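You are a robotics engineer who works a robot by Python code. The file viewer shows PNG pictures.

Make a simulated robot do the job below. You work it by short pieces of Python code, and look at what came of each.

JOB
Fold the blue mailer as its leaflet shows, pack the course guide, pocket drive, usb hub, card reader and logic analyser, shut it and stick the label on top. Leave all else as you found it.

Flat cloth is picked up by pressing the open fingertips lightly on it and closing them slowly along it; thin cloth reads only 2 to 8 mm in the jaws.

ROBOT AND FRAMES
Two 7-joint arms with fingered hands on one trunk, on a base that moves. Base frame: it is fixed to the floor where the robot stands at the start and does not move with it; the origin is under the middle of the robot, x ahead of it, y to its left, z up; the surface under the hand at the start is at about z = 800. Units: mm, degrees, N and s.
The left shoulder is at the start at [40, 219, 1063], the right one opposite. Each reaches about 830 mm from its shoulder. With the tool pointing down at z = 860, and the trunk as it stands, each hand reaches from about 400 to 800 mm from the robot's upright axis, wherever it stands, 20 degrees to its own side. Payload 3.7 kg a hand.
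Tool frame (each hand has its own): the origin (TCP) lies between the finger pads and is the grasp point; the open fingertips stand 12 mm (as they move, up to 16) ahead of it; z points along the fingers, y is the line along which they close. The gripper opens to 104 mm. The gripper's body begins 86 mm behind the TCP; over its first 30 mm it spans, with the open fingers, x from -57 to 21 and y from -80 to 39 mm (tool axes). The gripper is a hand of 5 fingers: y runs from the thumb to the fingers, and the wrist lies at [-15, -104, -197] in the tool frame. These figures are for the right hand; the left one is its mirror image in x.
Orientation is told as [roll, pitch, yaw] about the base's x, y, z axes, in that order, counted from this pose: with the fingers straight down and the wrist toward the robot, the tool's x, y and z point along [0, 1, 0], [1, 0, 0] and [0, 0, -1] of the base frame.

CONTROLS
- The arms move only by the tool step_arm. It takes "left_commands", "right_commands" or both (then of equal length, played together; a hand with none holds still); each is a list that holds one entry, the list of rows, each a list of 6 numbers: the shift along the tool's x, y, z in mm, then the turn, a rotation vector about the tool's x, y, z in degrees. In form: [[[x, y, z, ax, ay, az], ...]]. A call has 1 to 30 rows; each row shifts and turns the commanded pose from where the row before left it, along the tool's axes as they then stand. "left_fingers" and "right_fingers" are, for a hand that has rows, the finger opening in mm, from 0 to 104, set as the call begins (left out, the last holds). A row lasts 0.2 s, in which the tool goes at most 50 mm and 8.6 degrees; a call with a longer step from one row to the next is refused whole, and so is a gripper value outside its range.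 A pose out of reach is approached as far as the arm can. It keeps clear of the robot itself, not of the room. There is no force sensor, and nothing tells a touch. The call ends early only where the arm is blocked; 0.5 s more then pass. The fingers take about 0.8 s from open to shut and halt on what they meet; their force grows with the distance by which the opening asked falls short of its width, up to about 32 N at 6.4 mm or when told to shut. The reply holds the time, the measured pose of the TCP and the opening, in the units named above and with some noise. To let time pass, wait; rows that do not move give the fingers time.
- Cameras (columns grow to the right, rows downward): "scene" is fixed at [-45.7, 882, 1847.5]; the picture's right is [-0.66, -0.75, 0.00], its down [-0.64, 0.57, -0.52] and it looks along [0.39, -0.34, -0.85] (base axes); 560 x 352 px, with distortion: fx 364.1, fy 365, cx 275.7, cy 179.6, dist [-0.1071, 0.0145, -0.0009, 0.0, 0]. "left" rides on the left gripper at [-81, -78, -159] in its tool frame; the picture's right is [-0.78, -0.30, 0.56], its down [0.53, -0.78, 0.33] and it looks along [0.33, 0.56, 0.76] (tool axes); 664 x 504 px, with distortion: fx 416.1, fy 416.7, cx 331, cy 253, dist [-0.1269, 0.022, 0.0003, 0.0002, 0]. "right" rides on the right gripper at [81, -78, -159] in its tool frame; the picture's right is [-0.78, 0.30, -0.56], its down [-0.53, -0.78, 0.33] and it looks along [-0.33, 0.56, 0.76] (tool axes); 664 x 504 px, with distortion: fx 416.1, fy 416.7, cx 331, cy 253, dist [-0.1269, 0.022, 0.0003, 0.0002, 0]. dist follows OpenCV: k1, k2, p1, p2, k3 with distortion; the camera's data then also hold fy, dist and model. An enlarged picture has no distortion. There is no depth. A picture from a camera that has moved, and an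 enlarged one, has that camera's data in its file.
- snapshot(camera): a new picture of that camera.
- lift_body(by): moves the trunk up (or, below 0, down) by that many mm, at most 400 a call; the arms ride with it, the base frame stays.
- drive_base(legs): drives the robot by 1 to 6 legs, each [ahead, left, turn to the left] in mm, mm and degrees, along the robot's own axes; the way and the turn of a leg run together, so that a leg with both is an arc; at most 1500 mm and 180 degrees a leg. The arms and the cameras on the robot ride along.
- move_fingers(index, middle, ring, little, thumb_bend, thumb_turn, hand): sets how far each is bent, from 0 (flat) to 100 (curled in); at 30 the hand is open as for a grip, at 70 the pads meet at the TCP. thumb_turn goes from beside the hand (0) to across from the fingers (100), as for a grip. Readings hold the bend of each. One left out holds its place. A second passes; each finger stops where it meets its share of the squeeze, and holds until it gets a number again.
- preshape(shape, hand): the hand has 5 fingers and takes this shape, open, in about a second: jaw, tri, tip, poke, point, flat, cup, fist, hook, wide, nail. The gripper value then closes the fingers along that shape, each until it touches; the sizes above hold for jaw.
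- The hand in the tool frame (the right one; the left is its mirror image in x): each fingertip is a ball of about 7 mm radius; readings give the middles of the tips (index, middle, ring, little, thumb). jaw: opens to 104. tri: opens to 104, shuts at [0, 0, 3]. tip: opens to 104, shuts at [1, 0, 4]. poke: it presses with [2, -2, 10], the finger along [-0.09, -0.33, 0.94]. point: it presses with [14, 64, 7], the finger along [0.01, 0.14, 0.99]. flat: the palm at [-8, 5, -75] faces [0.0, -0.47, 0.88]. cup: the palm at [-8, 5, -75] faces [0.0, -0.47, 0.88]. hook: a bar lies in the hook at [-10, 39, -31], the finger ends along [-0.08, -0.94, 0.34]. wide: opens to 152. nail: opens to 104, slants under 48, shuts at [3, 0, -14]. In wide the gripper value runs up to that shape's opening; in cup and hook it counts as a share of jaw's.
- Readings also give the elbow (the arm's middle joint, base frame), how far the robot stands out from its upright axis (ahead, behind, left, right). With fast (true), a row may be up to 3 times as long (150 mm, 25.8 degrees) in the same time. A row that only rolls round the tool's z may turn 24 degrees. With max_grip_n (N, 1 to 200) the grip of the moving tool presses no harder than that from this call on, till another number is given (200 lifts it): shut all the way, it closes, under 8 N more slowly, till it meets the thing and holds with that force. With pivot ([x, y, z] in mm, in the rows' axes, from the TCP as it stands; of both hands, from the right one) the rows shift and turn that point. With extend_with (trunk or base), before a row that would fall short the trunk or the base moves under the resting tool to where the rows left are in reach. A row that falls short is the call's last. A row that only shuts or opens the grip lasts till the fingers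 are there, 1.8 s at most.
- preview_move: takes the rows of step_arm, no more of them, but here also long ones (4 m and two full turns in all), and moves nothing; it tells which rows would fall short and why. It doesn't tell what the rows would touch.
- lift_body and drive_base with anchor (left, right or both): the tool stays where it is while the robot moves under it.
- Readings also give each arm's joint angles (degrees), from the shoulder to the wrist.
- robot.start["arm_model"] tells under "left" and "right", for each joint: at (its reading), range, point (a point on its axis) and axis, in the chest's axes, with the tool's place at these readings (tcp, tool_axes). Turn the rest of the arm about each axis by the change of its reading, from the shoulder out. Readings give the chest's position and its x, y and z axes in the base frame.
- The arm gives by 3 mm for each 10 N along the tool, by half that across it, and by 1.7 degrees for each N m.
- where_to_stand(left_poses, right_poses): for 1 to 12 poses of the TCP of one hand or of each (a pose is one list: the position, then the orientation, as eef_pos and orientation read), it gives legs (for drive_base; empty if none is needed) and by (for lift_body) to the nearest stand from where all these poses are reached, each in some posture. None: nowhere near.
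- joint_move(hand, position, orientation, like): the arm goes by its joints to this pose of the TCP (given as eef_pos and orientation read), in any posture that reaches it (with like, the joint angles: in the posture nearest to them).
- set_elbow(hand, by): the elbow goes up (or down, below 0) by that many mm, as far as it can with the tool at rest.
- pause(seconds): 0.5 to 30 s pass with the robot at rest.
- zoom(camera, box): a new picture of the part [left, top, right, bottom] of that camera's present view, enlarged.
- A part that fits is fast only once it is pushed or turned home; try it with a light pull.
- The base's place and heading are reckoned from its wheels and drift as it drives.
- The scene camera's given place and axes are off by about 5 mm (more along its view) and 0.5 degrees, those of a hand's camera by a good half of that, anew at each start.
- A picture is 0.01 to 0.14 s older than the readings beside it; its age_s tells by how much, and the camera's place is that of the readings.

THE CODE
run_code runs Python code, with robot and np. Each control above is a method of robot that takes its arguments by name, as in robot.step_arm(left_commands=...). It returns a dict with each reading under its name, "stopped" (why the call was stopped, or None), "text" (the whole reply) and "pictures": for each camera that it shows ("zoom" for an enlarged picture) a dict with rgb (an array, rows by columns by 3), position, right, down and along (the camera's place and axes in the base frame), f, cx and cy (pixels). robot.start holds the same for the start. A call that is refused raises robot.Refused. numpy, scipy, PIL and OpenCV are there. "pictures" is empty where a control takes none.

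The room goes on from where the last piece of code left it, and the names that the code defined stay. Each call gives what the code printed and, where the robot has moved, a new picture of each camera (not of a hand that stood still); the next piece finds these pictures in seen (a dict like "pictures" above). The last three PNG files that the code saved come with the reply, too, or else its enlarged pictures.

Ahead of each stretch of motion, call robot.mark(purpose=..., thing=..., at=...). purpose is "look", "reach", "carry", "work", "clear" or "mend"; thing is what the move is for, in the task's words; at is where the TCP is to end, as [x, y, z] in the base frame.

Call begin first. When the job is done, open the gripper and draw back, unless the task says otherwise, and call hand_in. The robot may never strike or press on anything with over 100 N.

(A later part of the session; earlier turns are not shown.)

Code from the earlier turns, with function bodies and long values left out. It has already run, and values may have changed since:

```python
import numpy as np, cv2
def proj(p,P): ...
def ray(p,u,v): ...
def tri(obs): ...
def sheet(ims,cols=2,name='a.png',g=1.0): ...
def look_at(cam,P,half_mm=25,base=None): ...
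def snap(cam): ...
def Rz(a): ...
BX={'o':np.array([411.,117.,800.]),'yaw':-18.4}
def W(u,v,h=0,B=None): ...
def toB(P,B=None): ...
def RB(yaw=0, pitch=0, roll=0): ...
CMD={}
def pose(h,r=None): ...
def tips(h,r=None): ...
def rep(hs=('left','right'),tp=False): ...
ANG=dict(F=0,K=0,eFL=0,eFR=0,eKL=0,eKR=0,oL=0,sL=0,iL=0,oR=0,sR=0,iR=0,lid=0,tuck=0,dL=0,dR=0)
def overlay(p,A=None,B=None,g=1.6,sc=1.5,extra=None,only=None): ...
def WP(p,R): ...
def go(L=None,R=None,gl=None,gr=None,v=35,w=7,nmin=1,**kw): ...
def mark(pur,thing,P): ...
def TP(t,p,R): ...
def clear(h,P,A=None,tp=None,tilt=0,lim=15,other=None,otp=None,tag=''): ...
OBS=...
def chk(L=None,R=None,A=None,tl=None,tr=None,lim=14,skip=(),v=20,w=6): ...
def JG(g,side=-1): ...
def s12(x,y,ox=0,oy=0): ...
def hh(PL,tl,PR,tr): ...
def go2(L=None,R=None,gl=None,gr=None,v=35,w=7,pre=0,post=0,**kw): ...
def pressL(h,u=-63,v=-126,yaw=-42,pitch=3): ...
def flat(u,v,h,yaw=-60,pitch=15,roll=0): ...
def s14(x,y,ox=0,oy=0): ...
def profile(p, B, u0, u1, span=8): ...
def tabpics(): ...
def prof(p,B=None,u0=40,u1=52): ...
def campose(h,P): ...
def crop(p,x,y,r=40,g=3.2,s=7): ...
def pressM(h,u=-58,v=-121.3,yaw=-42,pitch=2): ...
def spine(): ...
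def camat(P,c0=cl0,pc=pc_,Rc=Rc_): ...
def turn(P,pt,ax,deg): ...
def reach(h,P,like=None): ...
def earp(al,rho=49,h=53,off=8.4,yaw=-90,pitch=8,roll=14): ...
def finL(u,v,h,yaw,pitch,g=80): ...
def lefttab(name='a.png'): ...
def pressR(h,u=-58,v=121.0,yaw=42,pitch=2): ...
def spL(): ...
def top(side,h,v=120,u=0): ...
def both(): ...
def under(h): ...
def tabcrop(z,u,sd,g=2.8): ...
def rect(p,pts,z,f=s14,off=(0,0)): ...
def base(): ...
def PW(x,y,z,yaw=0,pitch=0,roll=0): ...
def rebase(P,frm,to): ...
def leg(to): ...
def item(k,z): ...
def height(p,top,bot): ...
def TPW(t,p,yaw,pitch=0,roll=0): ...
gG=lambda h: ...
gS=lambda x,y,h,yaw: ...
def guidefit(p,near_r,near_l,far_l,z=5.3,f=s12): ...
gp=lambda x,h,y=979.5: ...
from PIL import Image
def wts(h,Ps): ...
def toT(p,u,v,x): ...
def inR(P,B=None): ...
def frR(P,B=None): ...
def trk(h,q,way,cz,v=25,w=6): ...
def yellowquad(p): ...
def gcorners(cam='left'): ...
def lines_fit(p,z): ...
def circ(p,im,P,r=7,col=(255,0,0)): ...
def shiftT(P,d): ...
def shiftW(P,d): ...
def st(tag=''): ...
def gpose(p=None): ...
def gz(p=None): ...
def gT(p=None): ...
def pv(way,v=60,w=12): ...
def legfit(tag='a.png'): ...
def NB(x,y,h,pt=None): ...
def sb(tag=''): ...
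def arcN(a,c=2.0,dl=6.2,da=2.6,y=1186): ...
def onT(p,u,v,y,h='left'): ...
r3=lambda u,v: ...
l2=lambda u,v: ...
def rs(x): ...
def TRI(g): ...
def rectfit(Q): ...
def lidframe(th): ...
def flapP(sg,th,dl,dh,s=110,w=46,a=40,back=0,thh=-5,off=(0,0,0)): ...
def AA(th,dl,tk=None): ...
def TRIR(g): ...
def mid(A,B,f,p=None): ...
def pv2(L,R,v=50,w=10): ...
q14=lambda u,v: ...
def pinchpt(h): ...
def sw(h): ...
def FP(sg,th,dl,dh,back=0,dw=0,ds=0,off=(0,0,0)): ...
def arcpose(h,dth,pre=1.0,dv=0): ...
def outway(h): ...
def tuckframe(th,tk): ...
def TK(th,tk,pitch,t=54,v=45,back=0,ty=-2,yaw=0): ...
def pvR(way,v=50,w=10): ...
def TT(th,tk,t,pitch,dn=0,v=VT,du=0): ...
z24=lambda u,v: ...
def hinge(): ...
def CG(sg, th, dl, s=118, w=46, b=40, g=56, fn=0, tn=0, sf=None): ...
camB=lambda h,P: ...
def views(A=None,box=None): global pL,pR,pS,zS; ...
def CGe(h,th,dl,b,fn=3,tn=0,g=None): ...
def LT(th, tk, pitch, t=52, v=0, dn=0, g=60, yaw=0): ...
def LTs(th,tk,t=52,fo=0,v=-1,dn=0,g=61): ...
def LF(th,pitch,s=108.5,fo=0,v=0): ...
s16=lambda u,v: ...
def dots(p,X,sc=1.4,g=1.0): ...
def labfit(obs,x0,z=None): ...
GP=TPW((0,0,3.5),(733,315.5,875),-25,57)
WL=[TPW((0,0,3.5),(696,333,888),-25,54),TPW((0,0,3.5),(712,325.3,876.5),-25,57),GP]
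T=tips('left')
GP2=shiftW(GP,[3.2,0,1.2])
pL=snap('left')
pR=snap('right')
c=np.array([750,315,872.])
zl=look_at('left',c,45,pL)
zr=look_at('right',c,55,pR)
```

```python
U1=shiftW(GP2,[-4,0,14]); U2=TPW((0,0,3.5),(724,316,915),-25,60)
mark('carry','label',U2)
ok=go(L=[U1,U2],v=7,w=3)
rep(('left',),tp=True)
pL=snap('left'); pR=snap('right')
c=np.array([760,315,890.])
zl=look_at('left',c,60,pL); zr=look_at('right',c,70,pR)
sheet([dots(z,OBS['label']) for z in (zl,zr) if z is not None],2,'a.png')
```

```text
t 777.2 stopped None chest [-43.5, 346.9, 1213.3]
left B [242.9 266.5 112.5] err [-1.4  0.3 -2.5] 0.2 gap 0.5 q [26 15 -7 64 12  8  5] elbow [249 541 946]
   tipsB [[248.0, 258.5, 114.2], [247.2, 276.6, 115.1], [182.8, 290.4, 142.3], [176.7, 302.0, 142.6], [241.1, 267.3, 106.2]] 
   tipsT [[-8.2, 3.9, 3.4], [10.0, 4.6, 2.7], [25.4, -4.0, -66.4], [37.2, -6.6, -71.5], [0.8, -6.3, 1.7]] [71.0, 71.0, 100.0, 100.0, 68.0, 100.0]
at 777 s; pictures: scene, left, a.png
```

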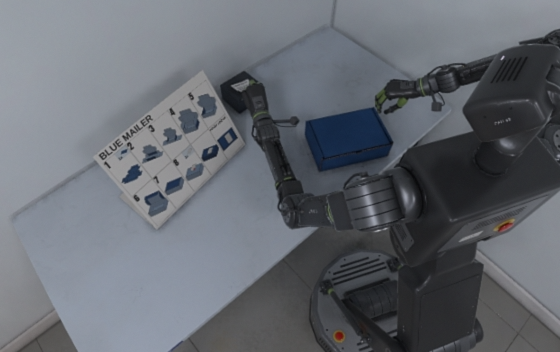

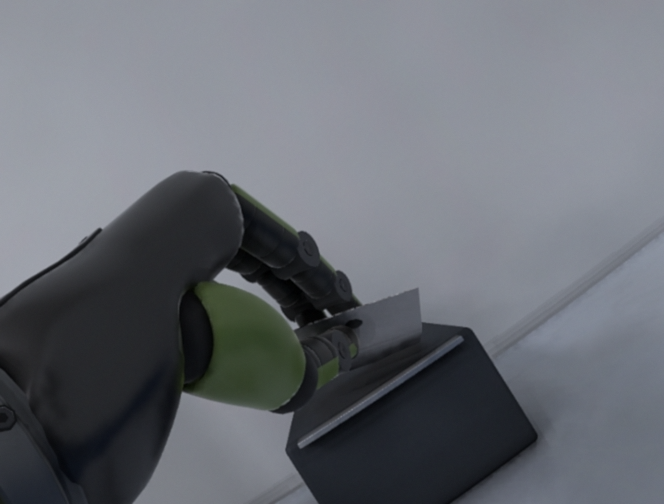

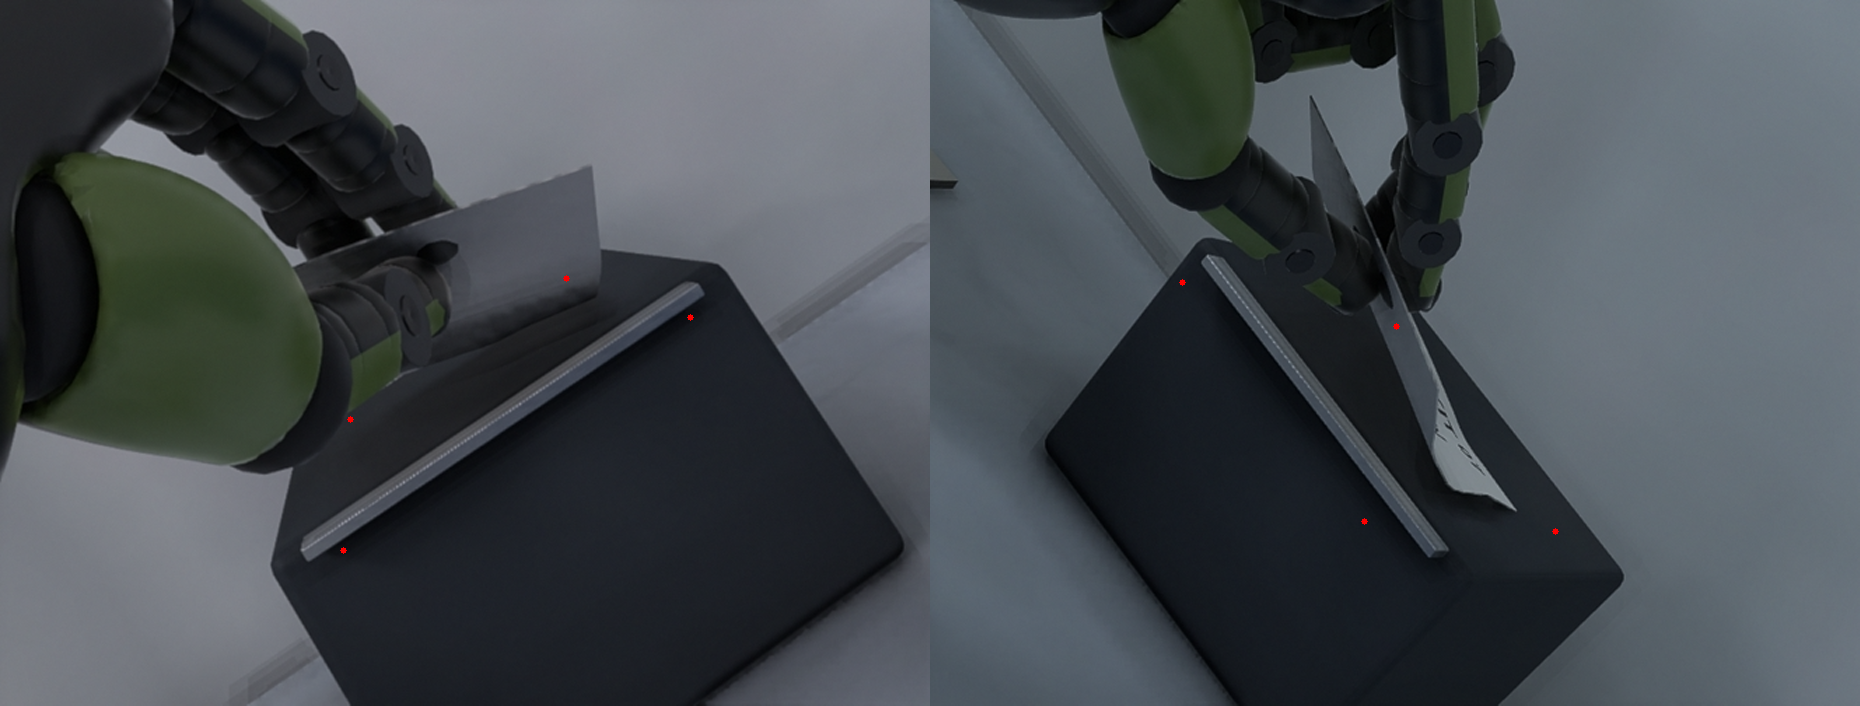

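```python
U3=TPW((0,0,3.5),(712,316,950),-26,63); U4=TPW((0,0,3.5),(655,305,985),-32,68)
chk([U3,U4],None,None,TRI(0),None,lim=35); print(pv([U3,U4],v=12,w=4))
mark('carry','label',U4)
ok=go(L=[U3,U4],v=11,w=3,max_grip_n=8)
rep(('left',),tp=True)
pS=snap('scene'); pL=snap('left'); pR=snap('right')
c=pose('left')[0]+[45,0,-20]
zl=look_at('left',c,60,pL); zr=look_at('right',c,75,pR); zS=look_at('scene',c,90,pS)
sheet([dots(z,OBS['label']) for z in (zl,zr) if z is not None],2,'a.png')
Image.fromarray(dots(zS,OBS['label'],2.0,1.3)).save('b.png')
```

```text
rows 6 {}
left max err 0.0 end q [16, 20, -9, 86, 15, 5, 7] elbow [219.0, 582.0, 933.0] min y elbow/wrist 545 427 min z elbow 933
    q4 68.0 86.0 q6 5.0 7.0
every row is in reach
t 780.2 stopped None chest [-43.8, 347.1, 1213.3]
left B [187.8 228.  182.5] err [ 0.7  1.9 -2.1] 0.0 gap 0.5 q [16 20 -8 86 14  5  8] elbow [215 582 934]
   tipsB [[192.5, 218.5, 184.6], [193.7, 236.2, 184.6], [127.6, 259.6, 203.7], [123.1, 271.9, 203.2], [187.1, 228.9, 176.0]] 
   tipsT [[-9.0, 4.0, 4.4], [8.7, 3.8, 3.9], [25.4, -4.0, -66.4], [37.2, -6.6, -71.5], [0.8, -6.3, 1.7]] [71.0, 71.0, 100.0, 100.0, 68.0, 100.0]
at 780 s; pictures: scene, left, a.png, b.png
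```

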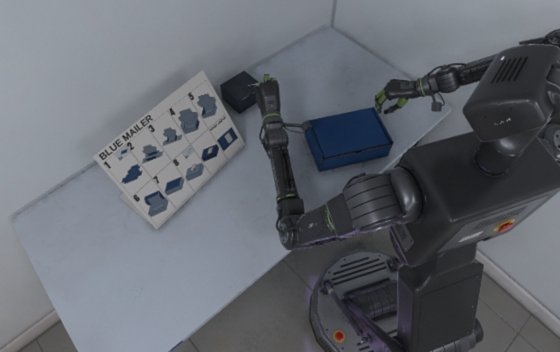

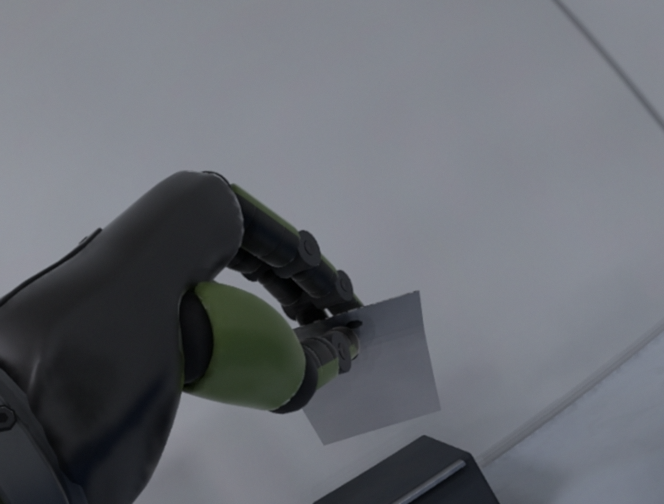

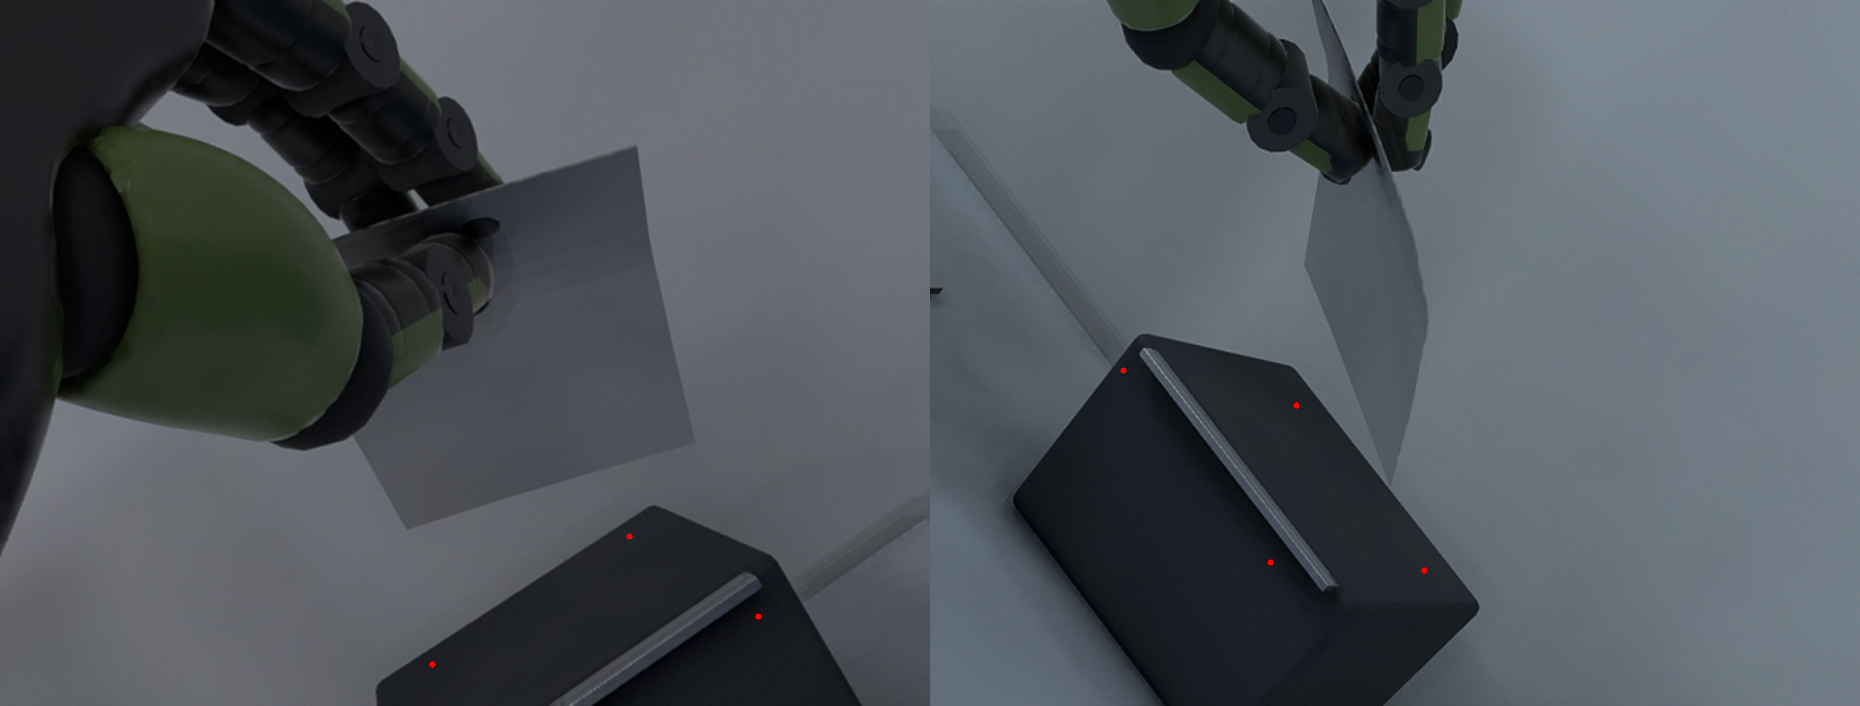

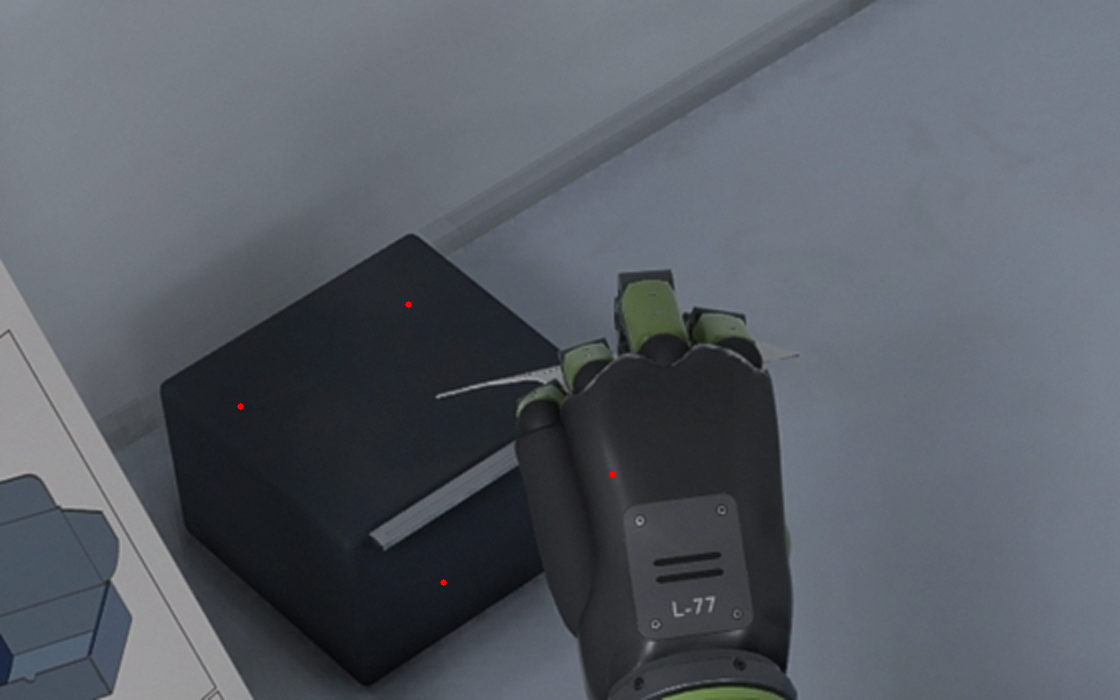

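```python
P=pose('left'); bias=np.array([3.5,0,-2.2])
XF={}
for k,a,b in(('farR',(695,441),(1391,486)),('farL',(407,529),(1305,264))):
    X,e=tri([(zl,*q14(*a)),(zr,*q14(*b))]); XF[k]=X+bias; print(k,XF[k].round(1),np.round(e,1),'tool',(P[1].T@(XF[k]-P[0])).round(1))
print('width',np.linalg.norm(XF['farR']-XF['farL']))
s2=lambda u,v:((u+.5)/2-.5,(v+.5)/2-.5)
X,e=tri([(zl,*q14(637,146)),(zS,*s2(799,354))]); print('nearR via scene',X.round(1),np.round(e,1))
# nearR: along the left ray, where it projects in the right zoom
d=ray(zl,*q14(637,146))
for r in range(140,200,8):
    X=zl['position']+d/np.linalg.norm(d)*r; print(r,X.round(1),((proj(zr,X-bias)[0]+.5)*1.4-.5+[930,0]).round(),(P[1].T@(X-P[0])).round(1),round(np.linalg.norm(X-XF['farR']),1))
z4=look_at('right',P[0]+[15,0,-15],45,pR); Image.fromarray(dots(z4,tips('left')[[0,1,4]],2.0,1.8)).save('a.png')
```

```text
farR [728.2 267.  912.3] [1.2 1.2] tool [  4.6 -34.9 105.7]
farL [742.9 339.9 928.2] [1.4 1.4] tool [ 74.2 -29.9  75.5]
width 76.03192270183443
nearR via scene [636.5 266.6 980.4] [3.8 3.8]
140 [594.6 285.2 976.8] [1288.  165.] [-50.7 -21.1 -32.4] 149.5
148 [602.1 282.5 977.2] [1312.  180.] [-49.  -17.8 -25.3] 142.6
156 [609.7 279.8 977.6] [1336.  193.] [-47.3 -14.5 -18.2] 135.9
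164 [617.2 277.2 978. ] [1359.  207.] [-45.6 -11.2 -11.2] 129.4
172 [624.7 274.5 978.4] [1382.  220.] [-43.8  -7.9  -4.1] 123.0
180 [632.3 271.8 978.8] [1404.  233.] [-42.1  -4.6   3. ] 116.8
188 [639.8 269.2 979.2] [1425.  245.] [-40.4  -1.4  10.1] 110.9
196 [647.3 266.5 979.6] [1446.  258.] [-38.7   1.9  17.2] 105.2
at 780 s; pictures: a.png
```

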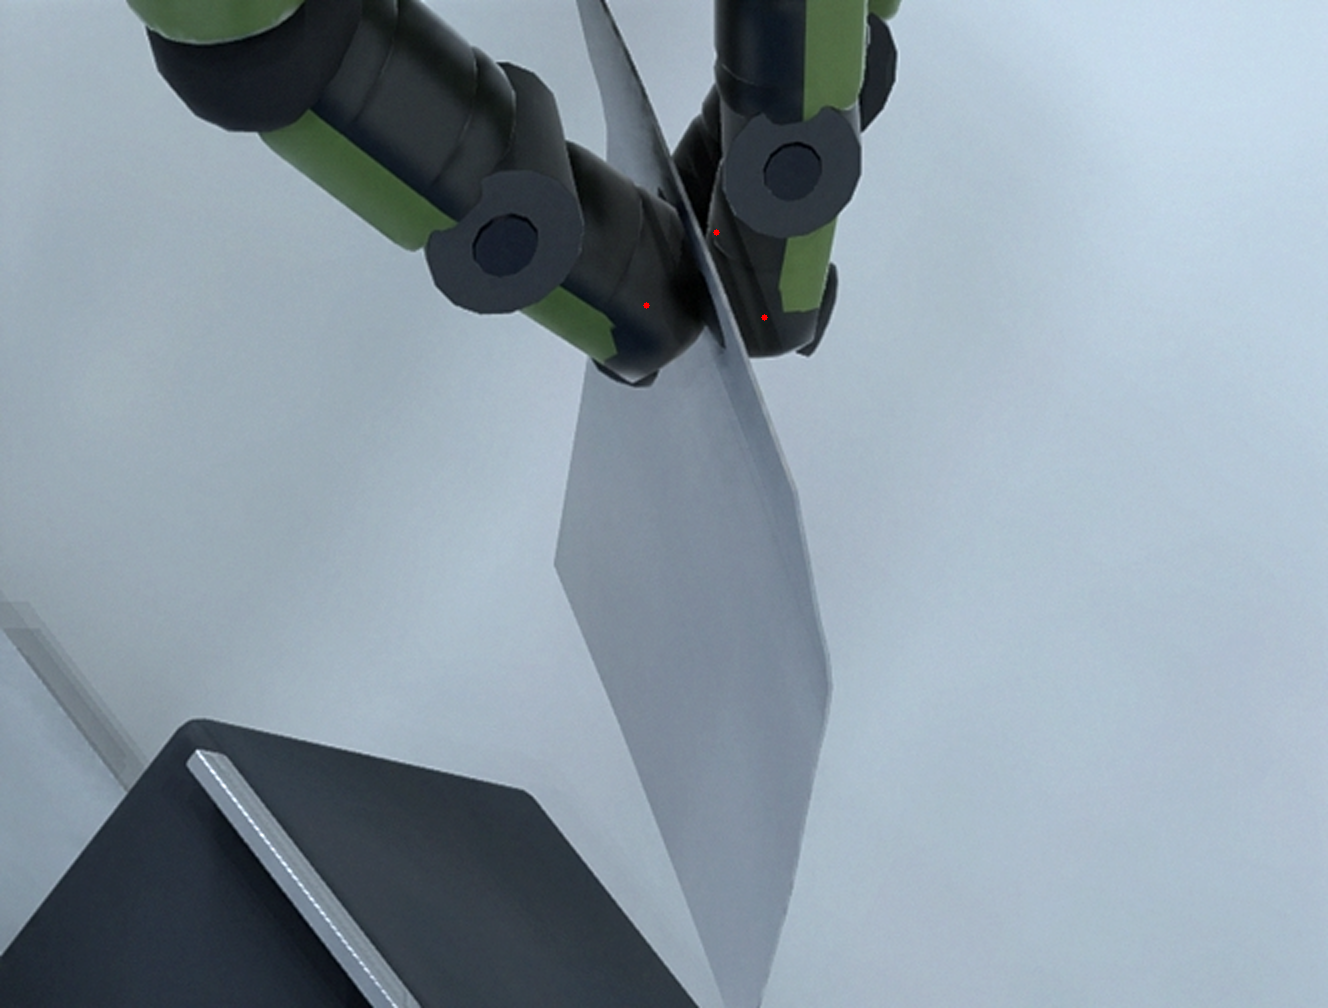

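```python
fR=np.array([4.6,-34.9,105.7]); fL=np.array([74.2,-29.9,75.5]); nR=np.array([-41.8,-4,4.5])
e_w=(fL-fR)/np.linalg.norm(fL-fR); e_l=fR-nR; e_l-=e_w*(e_l@e_w); e_l/=np.linalg.norm(e_l); fC=(fR+fL)/2
ET=np.c_[e_l,e_w,np.cross(e_l,e_w)]
HL=78.5; VL=-18
def LP(tau,h,u=58,v=VL,yaw=0):
    t=np.radians(tau); a=np.array([np.cos(t),0,-np.sin(t)]); b=np.array([0,1.,0]); R=Rz(yaw)@np.c_[a,b,np.cross(a,b)]@ET.T
    return TP(fC,(u,v,h),R)
ANG.update({'K':91,'lid':90.5,'tuck':88})
for tau in (35,30,25):
    P=LP(tau,HL); print(tau,toB(P[0]).round(1),'pitch',np.degrees(np.arccos(-P[1][2,2])).round(1),reach('left',P)); clear('left',P,None,TRI(0),lim=30)
OBS.pop('label',None)
H1=LP(31,HL+14); L0=CMD['left']
WL=[mid(L0,H1,0.45,(85,120,188)),mid(L0,H1,0.88,(-20,12,172)),H1]
def RP(u,v,h,yaw=86,pitch=1): return shiftW(TP((0,0,10.5),(u,v,h),RB(yaw,pitch)),Rz(BX['yaw'])@np.array([3.5,-1.5,0.5]))
RW2=RP(50,-100,128)
chk(WL,[RW2],None,TRI(0),TRIR(40),lim=35); print(pv2(WL,[RW2]))
print(reach('right',RP(42,VL,HL)),reach('right',RP(-45,VL,HL)))
clear('right',RP(42,VL,HL),None,TRIR(40),lim=20,other=LP(22,HL),otp=TRI(0))
```

```text
35 [-24.4 -15.9 141.9] pitch 73.7 ([-12, 11, -32, 109, 41, 23, -29], np.float64(0.0), 386)
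 left [-24, -16, 142] 
30 [-29.6 -15.9 134.5] pitch 78.3 ([-9, 16, -38, 104, 41, 34, -28], np.float64(0.0), 407)
 left [-30, -16, 134] F:thenar 25; lid:thumb 30; tuck:thumb 30; table:wrist 20
25 [-34.2 -15.9 126.6] pitch 82.8 ([-6, 17, -41, 99, 37, 43, -25], np.float64(0.0), 429)
 left [-34, -16, 127] F:thenar 13; lid:thumb 18; tuck:thumb 18; table:wrist -5
rows 17 {}
left max err 0.0 end q [-15, 7, -28, 108, 21, 24, -13] elbow [36.0, 584.0, 905.0] min y elbow/wrist 578 349 min z elbow 900
    q4 90.0 114.0 q6 4.0 24.0
right max err 0.0 end q [101, 30, -122, 84, -42, 38, 121] elbow [93.0, -119.0, 1255.0] min y elbow/wrist -137 -33 min z elbow 1255
    q4 84.0 106.0 q6 4.0 38.0
every row is in reach
([80, 23, -99, 78, -73, 44, 140], np.float64(0.0), 498) ([109, 13, -142, 101, -18, 9, 114], np.float64(0.0), 419)
 right [45, -20, 89] K:middletip 17; lid:middletip -1
at 780 s; pictures: scene
```

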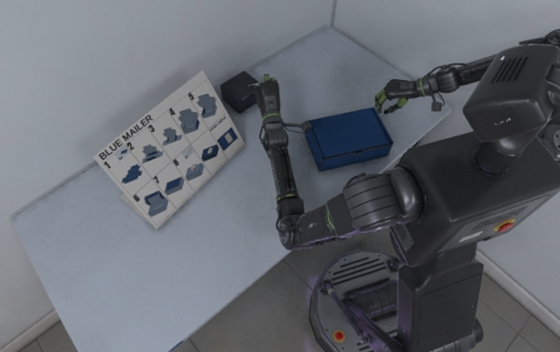

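```python
H1=LP(33,HL+15); WL=[mid(L0,H1,0.45,(85,120,190)),mid(L0,H1,0.88,(-16,10,178)),H1]
RW2=RP(48,-112,126)
mark('carry','label',H1)
ok=go(WL,[RW2],gr=40,v=20,w=5)
rep(tp=True)
pS=snap('scene'); pL=snap('left'); pR=snap('right')
Pl=pose('left'); pred=Pl[0]+np.array([fR,fL,nR])@Pl[1].T
tgt=np.array([W(58,VL-38,HL),W(58,VL+38,HL),W(-58,VL-38,HL),W(-58,VL+38,HL)])
c=W(15,VL,100)
zl=look_at('left',c,75,pL); zr=look_at('right',c,75,pR); zS=look_at('scene',W(0,0,80),130,pS)
sheet([overlay(z,g=1.5,sc=1.4,extra=np.vstack([pred,tgt]),only=['lid','F','oL','oR']) for z in (zl,zr) if z is not None],2,'a.png')
Image.fromarray(overlay(zS,g=1.3,sc=2.2,extra=np.vstack([pred,tgt]),only=['lid','F','oL','oR'])).save('b.png')
```

```text
t 784.2 stopped None chest [-45.4, 346.6, 1214.1]
left B [-26.5 -15.8 153. ] err [ 0.   0.1 -1. ] 0.2 gap 0.5 q [-18   2 -24 110   6  19  -1] elbow [ 10 565 907]
   tipsB [[-24.7, -25.5, 157.3], [-18.8, -9.1, 154.1], [-77.2, 33.5, 161.3], [-78.3, 46.1, 158.0], [-26.6, -16.2, 146.4]] 
   tipsT [[-9.0, 4.0, 4.4], [8.7, 3.8, 3.9], [25.4, -4.0, -66.4], [37.2, -6.6, -71.5], [0.8, -6.3, 1.7]] [71.0, 71.0, 100.0, 100.0, 68.0, 100.0]
right B [  48.5 -111.5  137.3] err [-3.   2.2  0.3] 0.2 gap 39.3 q [ 113   22 -145   86   -4   31   94] elbow [ 110  -83 1315]
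   tipsB [[41.6, -83.6, 134.2], [59.4, -85.6, 133.7], [72.8, -121.3, 192.7], [85.2, -122.8, 199.2], [46.5, -139.8, 133.6]] 
   tipsT [[8.9, 27.3, 3.6], [-9.0, 26.6, 4.1], [-25.0, -6.9, -55.5], [-37.5, -7.4, -62.1], [-0.1, -28.4, 3.2]] [55.0, 55.0, 95.0, 96.0, 55.0, 100.0]
at 784 s; pictures: scene, right, left, a.png, b.png
```

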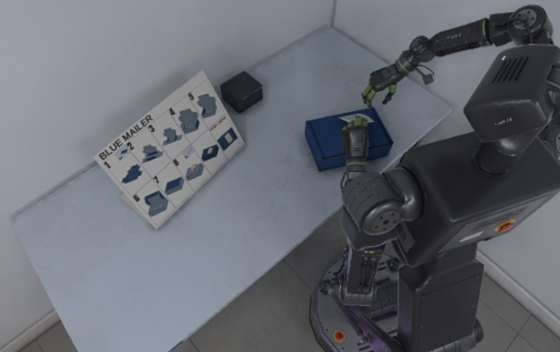

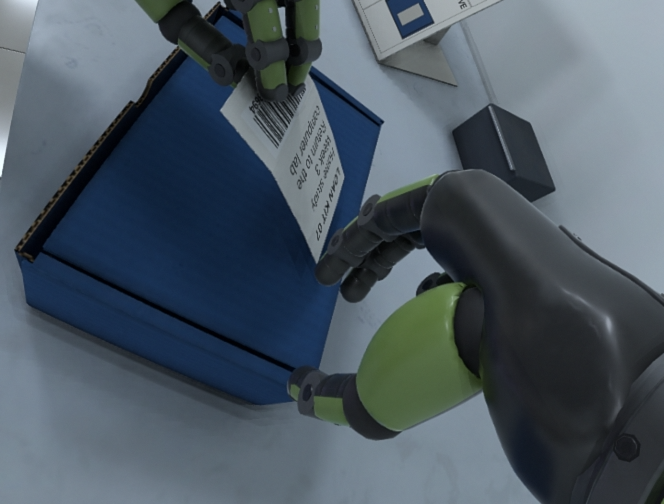

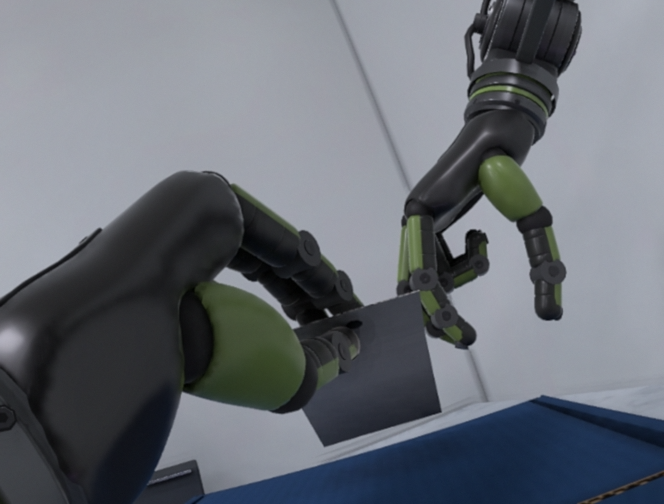

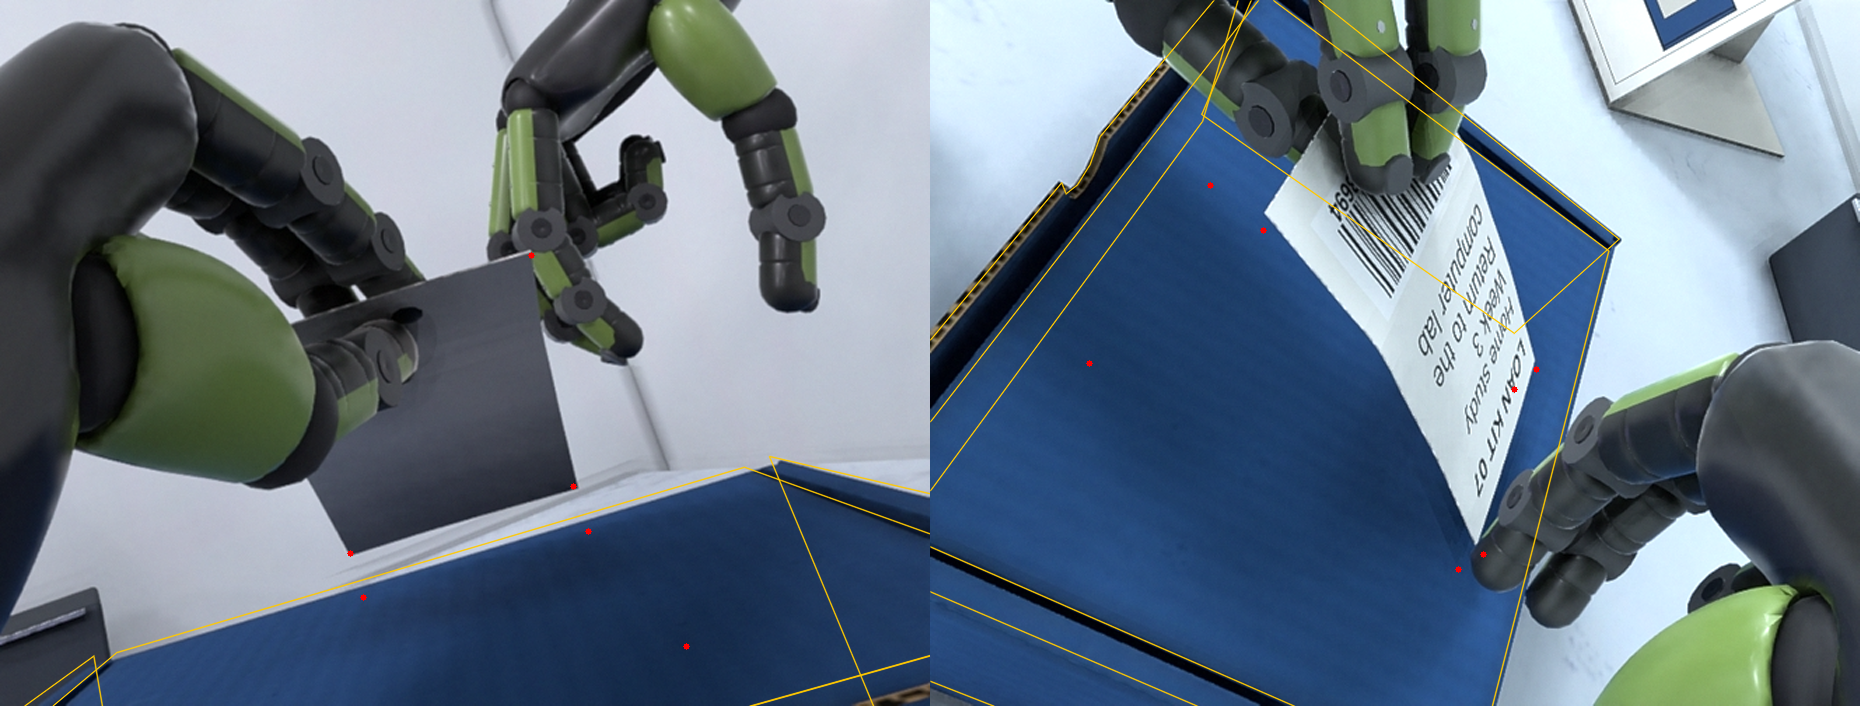

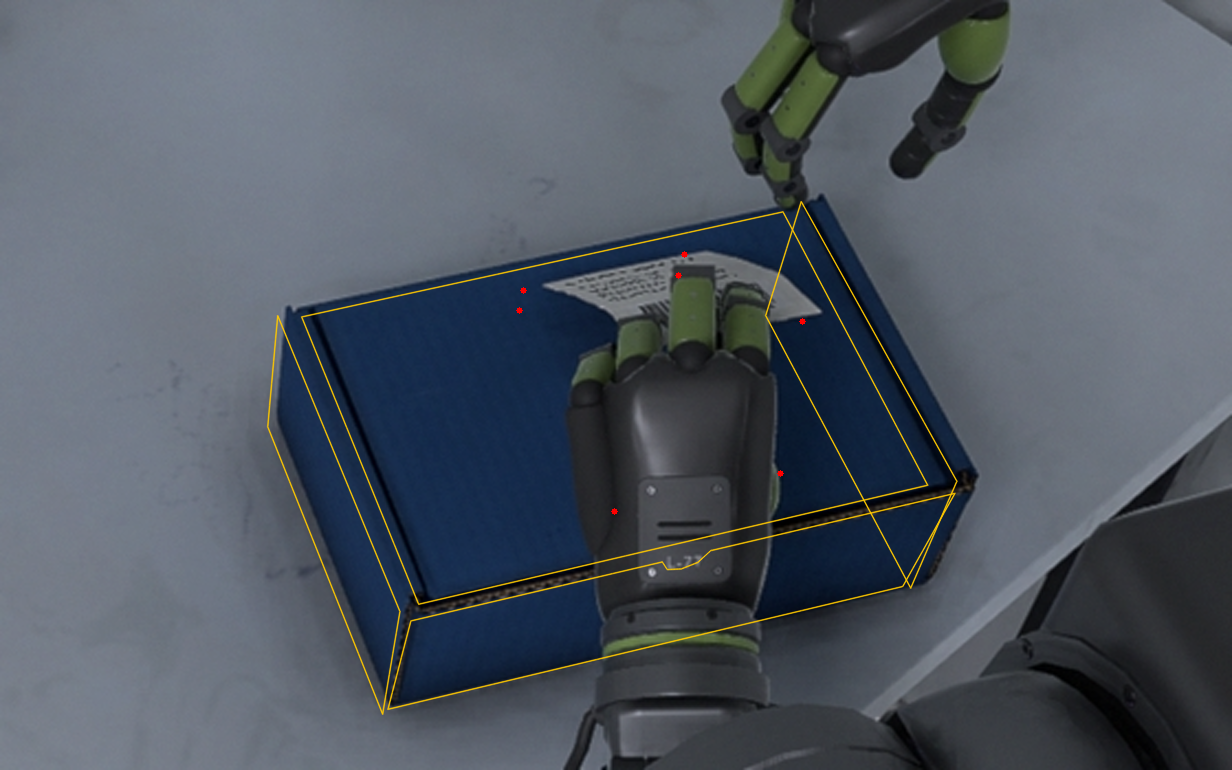

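```python
Ra=LP(33,HL)[1]; Rb=LP(38,HL)[1]
PL=(W(-40.5,-16,112.5),Rb)
WL=[LP(33,HL+0.5),mid((PL[0],Ra),PL,0.5,(-34.5,-16,125.5)),PL]
WR=[RP(45,-62,122),RP(42,VL,HL+20)]
chk(WL,WR,None,TRI(0),TRIR(40),lim=20); print(pv2(WL,WR,v=12,w=4))
mark('carry','label',PL)
ok=go(WL,WR,v=11,w=3)
rep(tp=True)
pS=snap('scene'); pL=snap('left'); pR=snap('right')
c=W(10,VL,85)
zl=look_at('left',c,75,pL); zr=look_at('right',c,70,pR); zS=look_at('scene',W(0,0,80),130,pS)
sheet([overlay(z,g=1.5,sc=1.4,extra=tgt,only=['lid','F','oL','oR']) for z in (zl,zr) if z is not None],2,'a.png')
Image.fromarray(overlay(zS,g=1.3,sc=2.2,extra=tgt,only=['lid','F','oL','oR'])).save('b.png')
```

```text
rows 6 {('left', 'F'): (14, 'thumb', 5), ('left', 'lid'): (16, 'thumb', 5), ('left', 'tuck'): (16, 'thumb', 5), ('right', 'lid'): (19, 'middletip', 5)}
left max err 0.0 end q [-19, 5, -25, 107, 14, 20, -6] elbow [8.0, 580.0, 910.0] min y elbow/wrist 573 352 min z elbow 907
    q4 107.0 107.0 q6 20.0 22.0
right max err 0.0 end q [89, 21, -109, 79, -61, 39, 138] elbow [132.0, -86.0, 1203.0] min y elbow/wrist -106 -20 min z elbow 1203
    q4 79.0 84.0 q6 34.0 39.0
every row is in reach
t 786.7 stopped None chest [-45.1, 347.1, 1209.8]
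left B [-42.3 -16.  112.6] err [-1.8 -0.   0.1] 0.4 gap 0.0 q [-21   2 -23 108   6  19  -1] elbow [ -4 573 909]
   tipsB [[-40.9, -25.1, 116.0], [-34.5, -9.3, 113.0], [-92.3, 33.1, 125.1], [-93.7, 45.7, 122.0], [-42.9, -16.4, 106.1]] 
   tipsT [[-8.6, 3.0, 3.7], [8.7, 3.8, 3.9], [25.4, -4.0, -66.4], [37.2, -6.6, -71.5], [0.8, -6.3, 1.7]] [71.0, 71.0, 100.0, 100.0, 69.0, 100.0]
right B [ 41.3 -16.  108.7] err [-4.2  3.7 -0.8] 0.2 gap 39.3 q [ 106   12 -137   82  -16   25  111] elbow [ 156  -46 1284]
   tipsB [[34.4, 12.0, 105.6], [52.2, 10.0, 105.1], [65.6, -25.8, 164.1], [78.1, -27.3, 170.6], [39.3, -44.2, 105.0]] 
   tipsT [[8.9, 27.3, 3.6], [-9.0, 26.6, 4.1], [-25.0, -6.9, -55.5], [-37.5, -7.4, -62.1], [-0.1, -28.4, 3.2]] [55.0, 55.0, 95.0, 96.0, 55.0, 100.0]
at 787 s; pictures: scene, right, left, a.png, b.png
```

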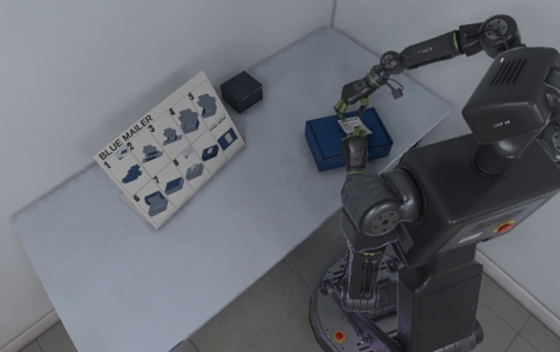

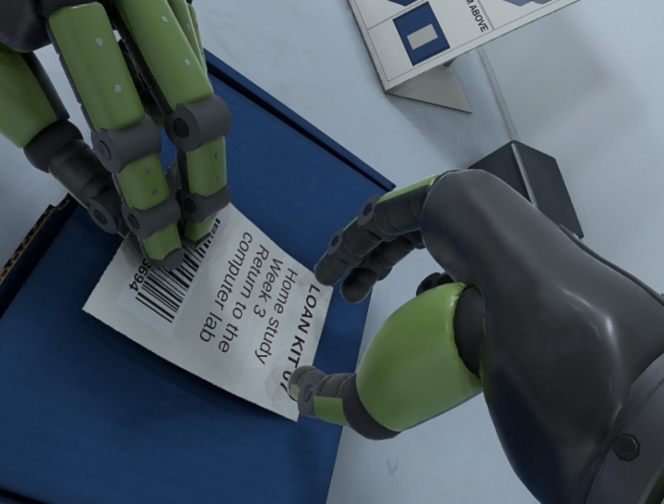

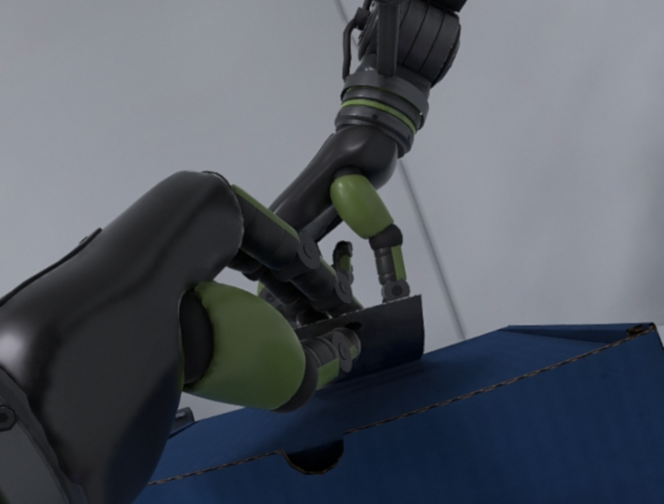

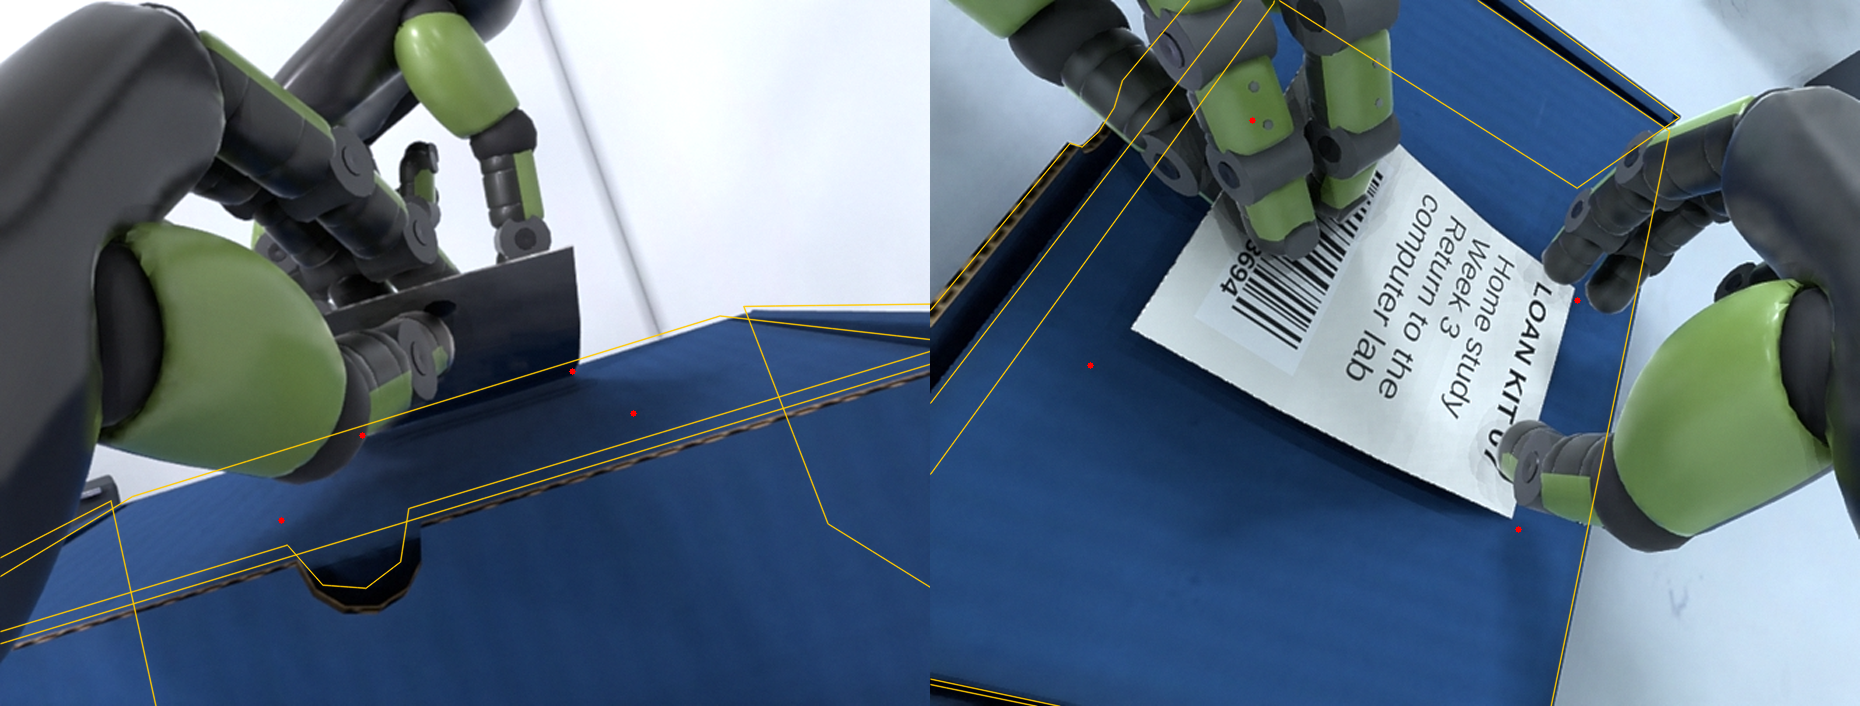

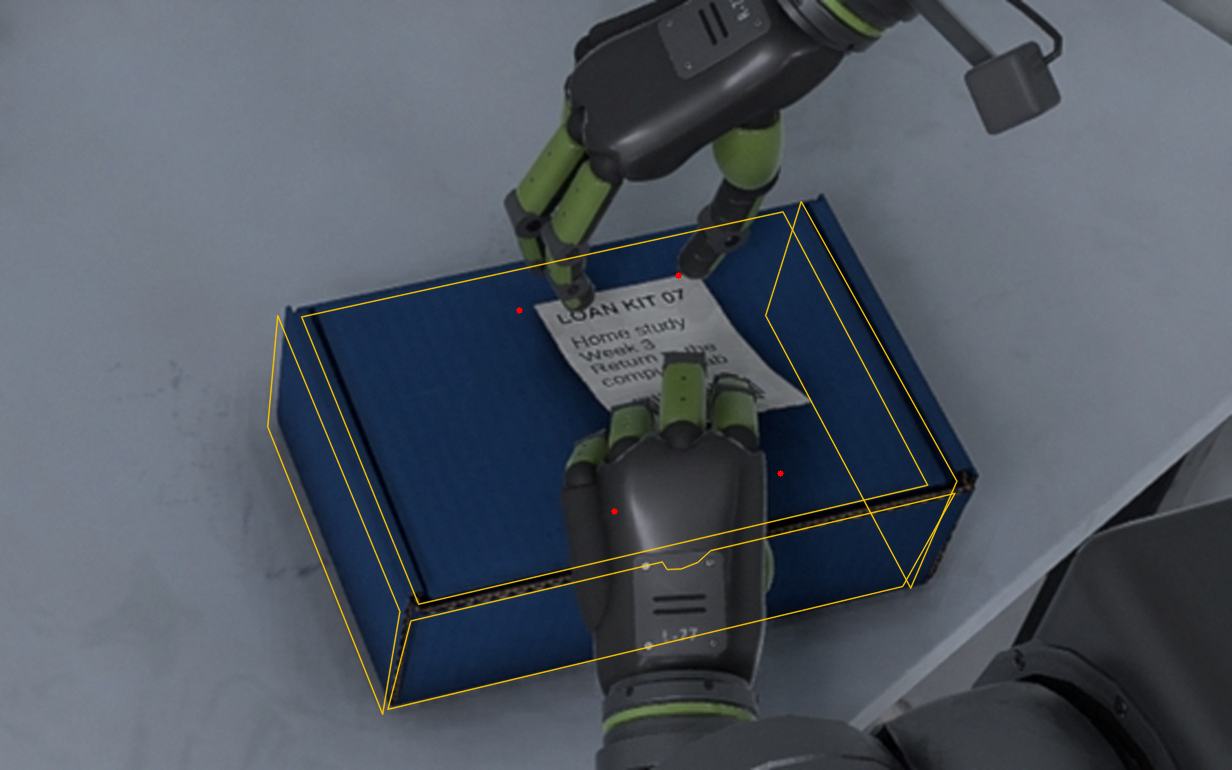

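```python
PR1=RP(39.5,VL-2,77.3)
Lb=shiftT(CMD['left'],[0,2,-38]); Lc=(W(-80,40,175),Lb[1]); Ld=mid(Lb,WP((0,0,0),RB(-15,50)),1.0,(-60,130,200))
chk([Lb,Lc,Ld],None,None,TRI(16),None,lim=20); print(pv([Lb,Lc,Ld],v=20,w=5))
mark('work','label',PR1)
ok=go(R=[PR1],v=6,w=3)
rep(('right',),tp=True)
mark('clear','label',Lb)
ok=go2(L=[Lb],gl=16,v=10,w=4,pre=2)
rep(tp=True)
pS=snap('scene'); pL=snap('left'); pR=snap('right')
c=W(0,VL,82)
zl=look_at('left',c,75,pL); zr=look_at('right',c,70,pR); zS=look_at('scene',W(0,0,80),130,pS)
sheet([overlay(z,g=1.5,sc=1.4,extra=tgt,only=['lid','F','oL','oR']) for z in (zl,zr) if z is not None],2,'a.png')
Image.fromarray(overlay(zS,g=1.3,sc=2.2,extra=tgt,only=['lid','F','oL','oR'])).save('b.png')
```

```text
rows 10 {('left', 'F'): (14, 'thumb', 0), ('left', 'lid'): (16, 'thumb', 0), ('left', 'tuck'): (16, 'thumb', 0)}
left max err 0.1 end q [-23, 17, -1, 144, 19, -32, -1] elbow [28.0, 653.0, 923.0] min y elbow/wrist 593 374 min z elbow 913
    q4 112.0 144.0 q6 -32.0 19.0
every row is in reach
t 787.7 stopped None chest [-45.4, 347.0, 1214.3]
right B [ 38.8 -17.8  91.1] err [-4.2  3.9  2.8] 0.3 gap 39.7 q [ 102   13 -135   80  -20   24  112] elbow [ 157  -48 1265]
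   tipsB [[31.9, 10.2, 88.1], [49.7, 8.2, 87.6], [63.2, -27.6, 146.4], [75.6, -29.2, 153.0], [36.8, -46.0, 87.3]] 
   tipsT [[8.9, 27.3, 3.6], [-9.0, 26.6, 4.1], [-25.0, -6.9, -55.5], [-37.5, -7.4, -62.1], [-0.1, -28.4, 3.2]] [55.0, 55.0, 95.0, 96.0, 55.0, 100.0]
t 790.7 stopped None chest [-45.7, 347.4, 1213.5]
left B [-72.7  -0.3 124.8] err [-0.3  0.5 -1.9] 0.4 gap 18.9 q [-26   5 -23 114   7  20   0] elbow [-24 601 922]
   tipsB [[-67.4, -8.1, 138.0], [-60.4, 7.0, 136.3], [-114.2, 43.7, 130.5], [-117.0, 57.2, 129.6], [-77.3, -3.0, 107.1]] 
   tipsT [[-8.1, 13.7, 3.4], [8.5, 15.7, 4.0], [24.8, -7.3, -54.9], [36.4, -8.3, -62.4], [-0.4, -18.3, 2.8]] [65.0, 64.0, 95.0, 96.0, 62.0, 100.0]
right B [ 38.7 -18.9  90. ] err [-4.3  2.8  1.7] 0.4 gap 41.0 q [ 102   13 -135   80  -20   24  112] elbow [ 157  -48 1265]
   tipsB [[31.9, 9.0, 86.9], [49.7, 7.0, 86.3], [63.3, -28.7, 145.3], [75.7, -30.2, 151.8], [37.0, -47.8, 86.9]] 
   tipsT [[8.9, 27.3, 3.6], [-9.0, 26.6, 4.1], [-25.0, -6.9, -55.5], [-37.5, -7.4, -62.1], [-0.5, -29.0, 2.6]] [55.0, 55.0, 95.0, 96.0, 53.0, 100.0]
at 791 s; pictures: scene, right, left, a.png, b.png
```

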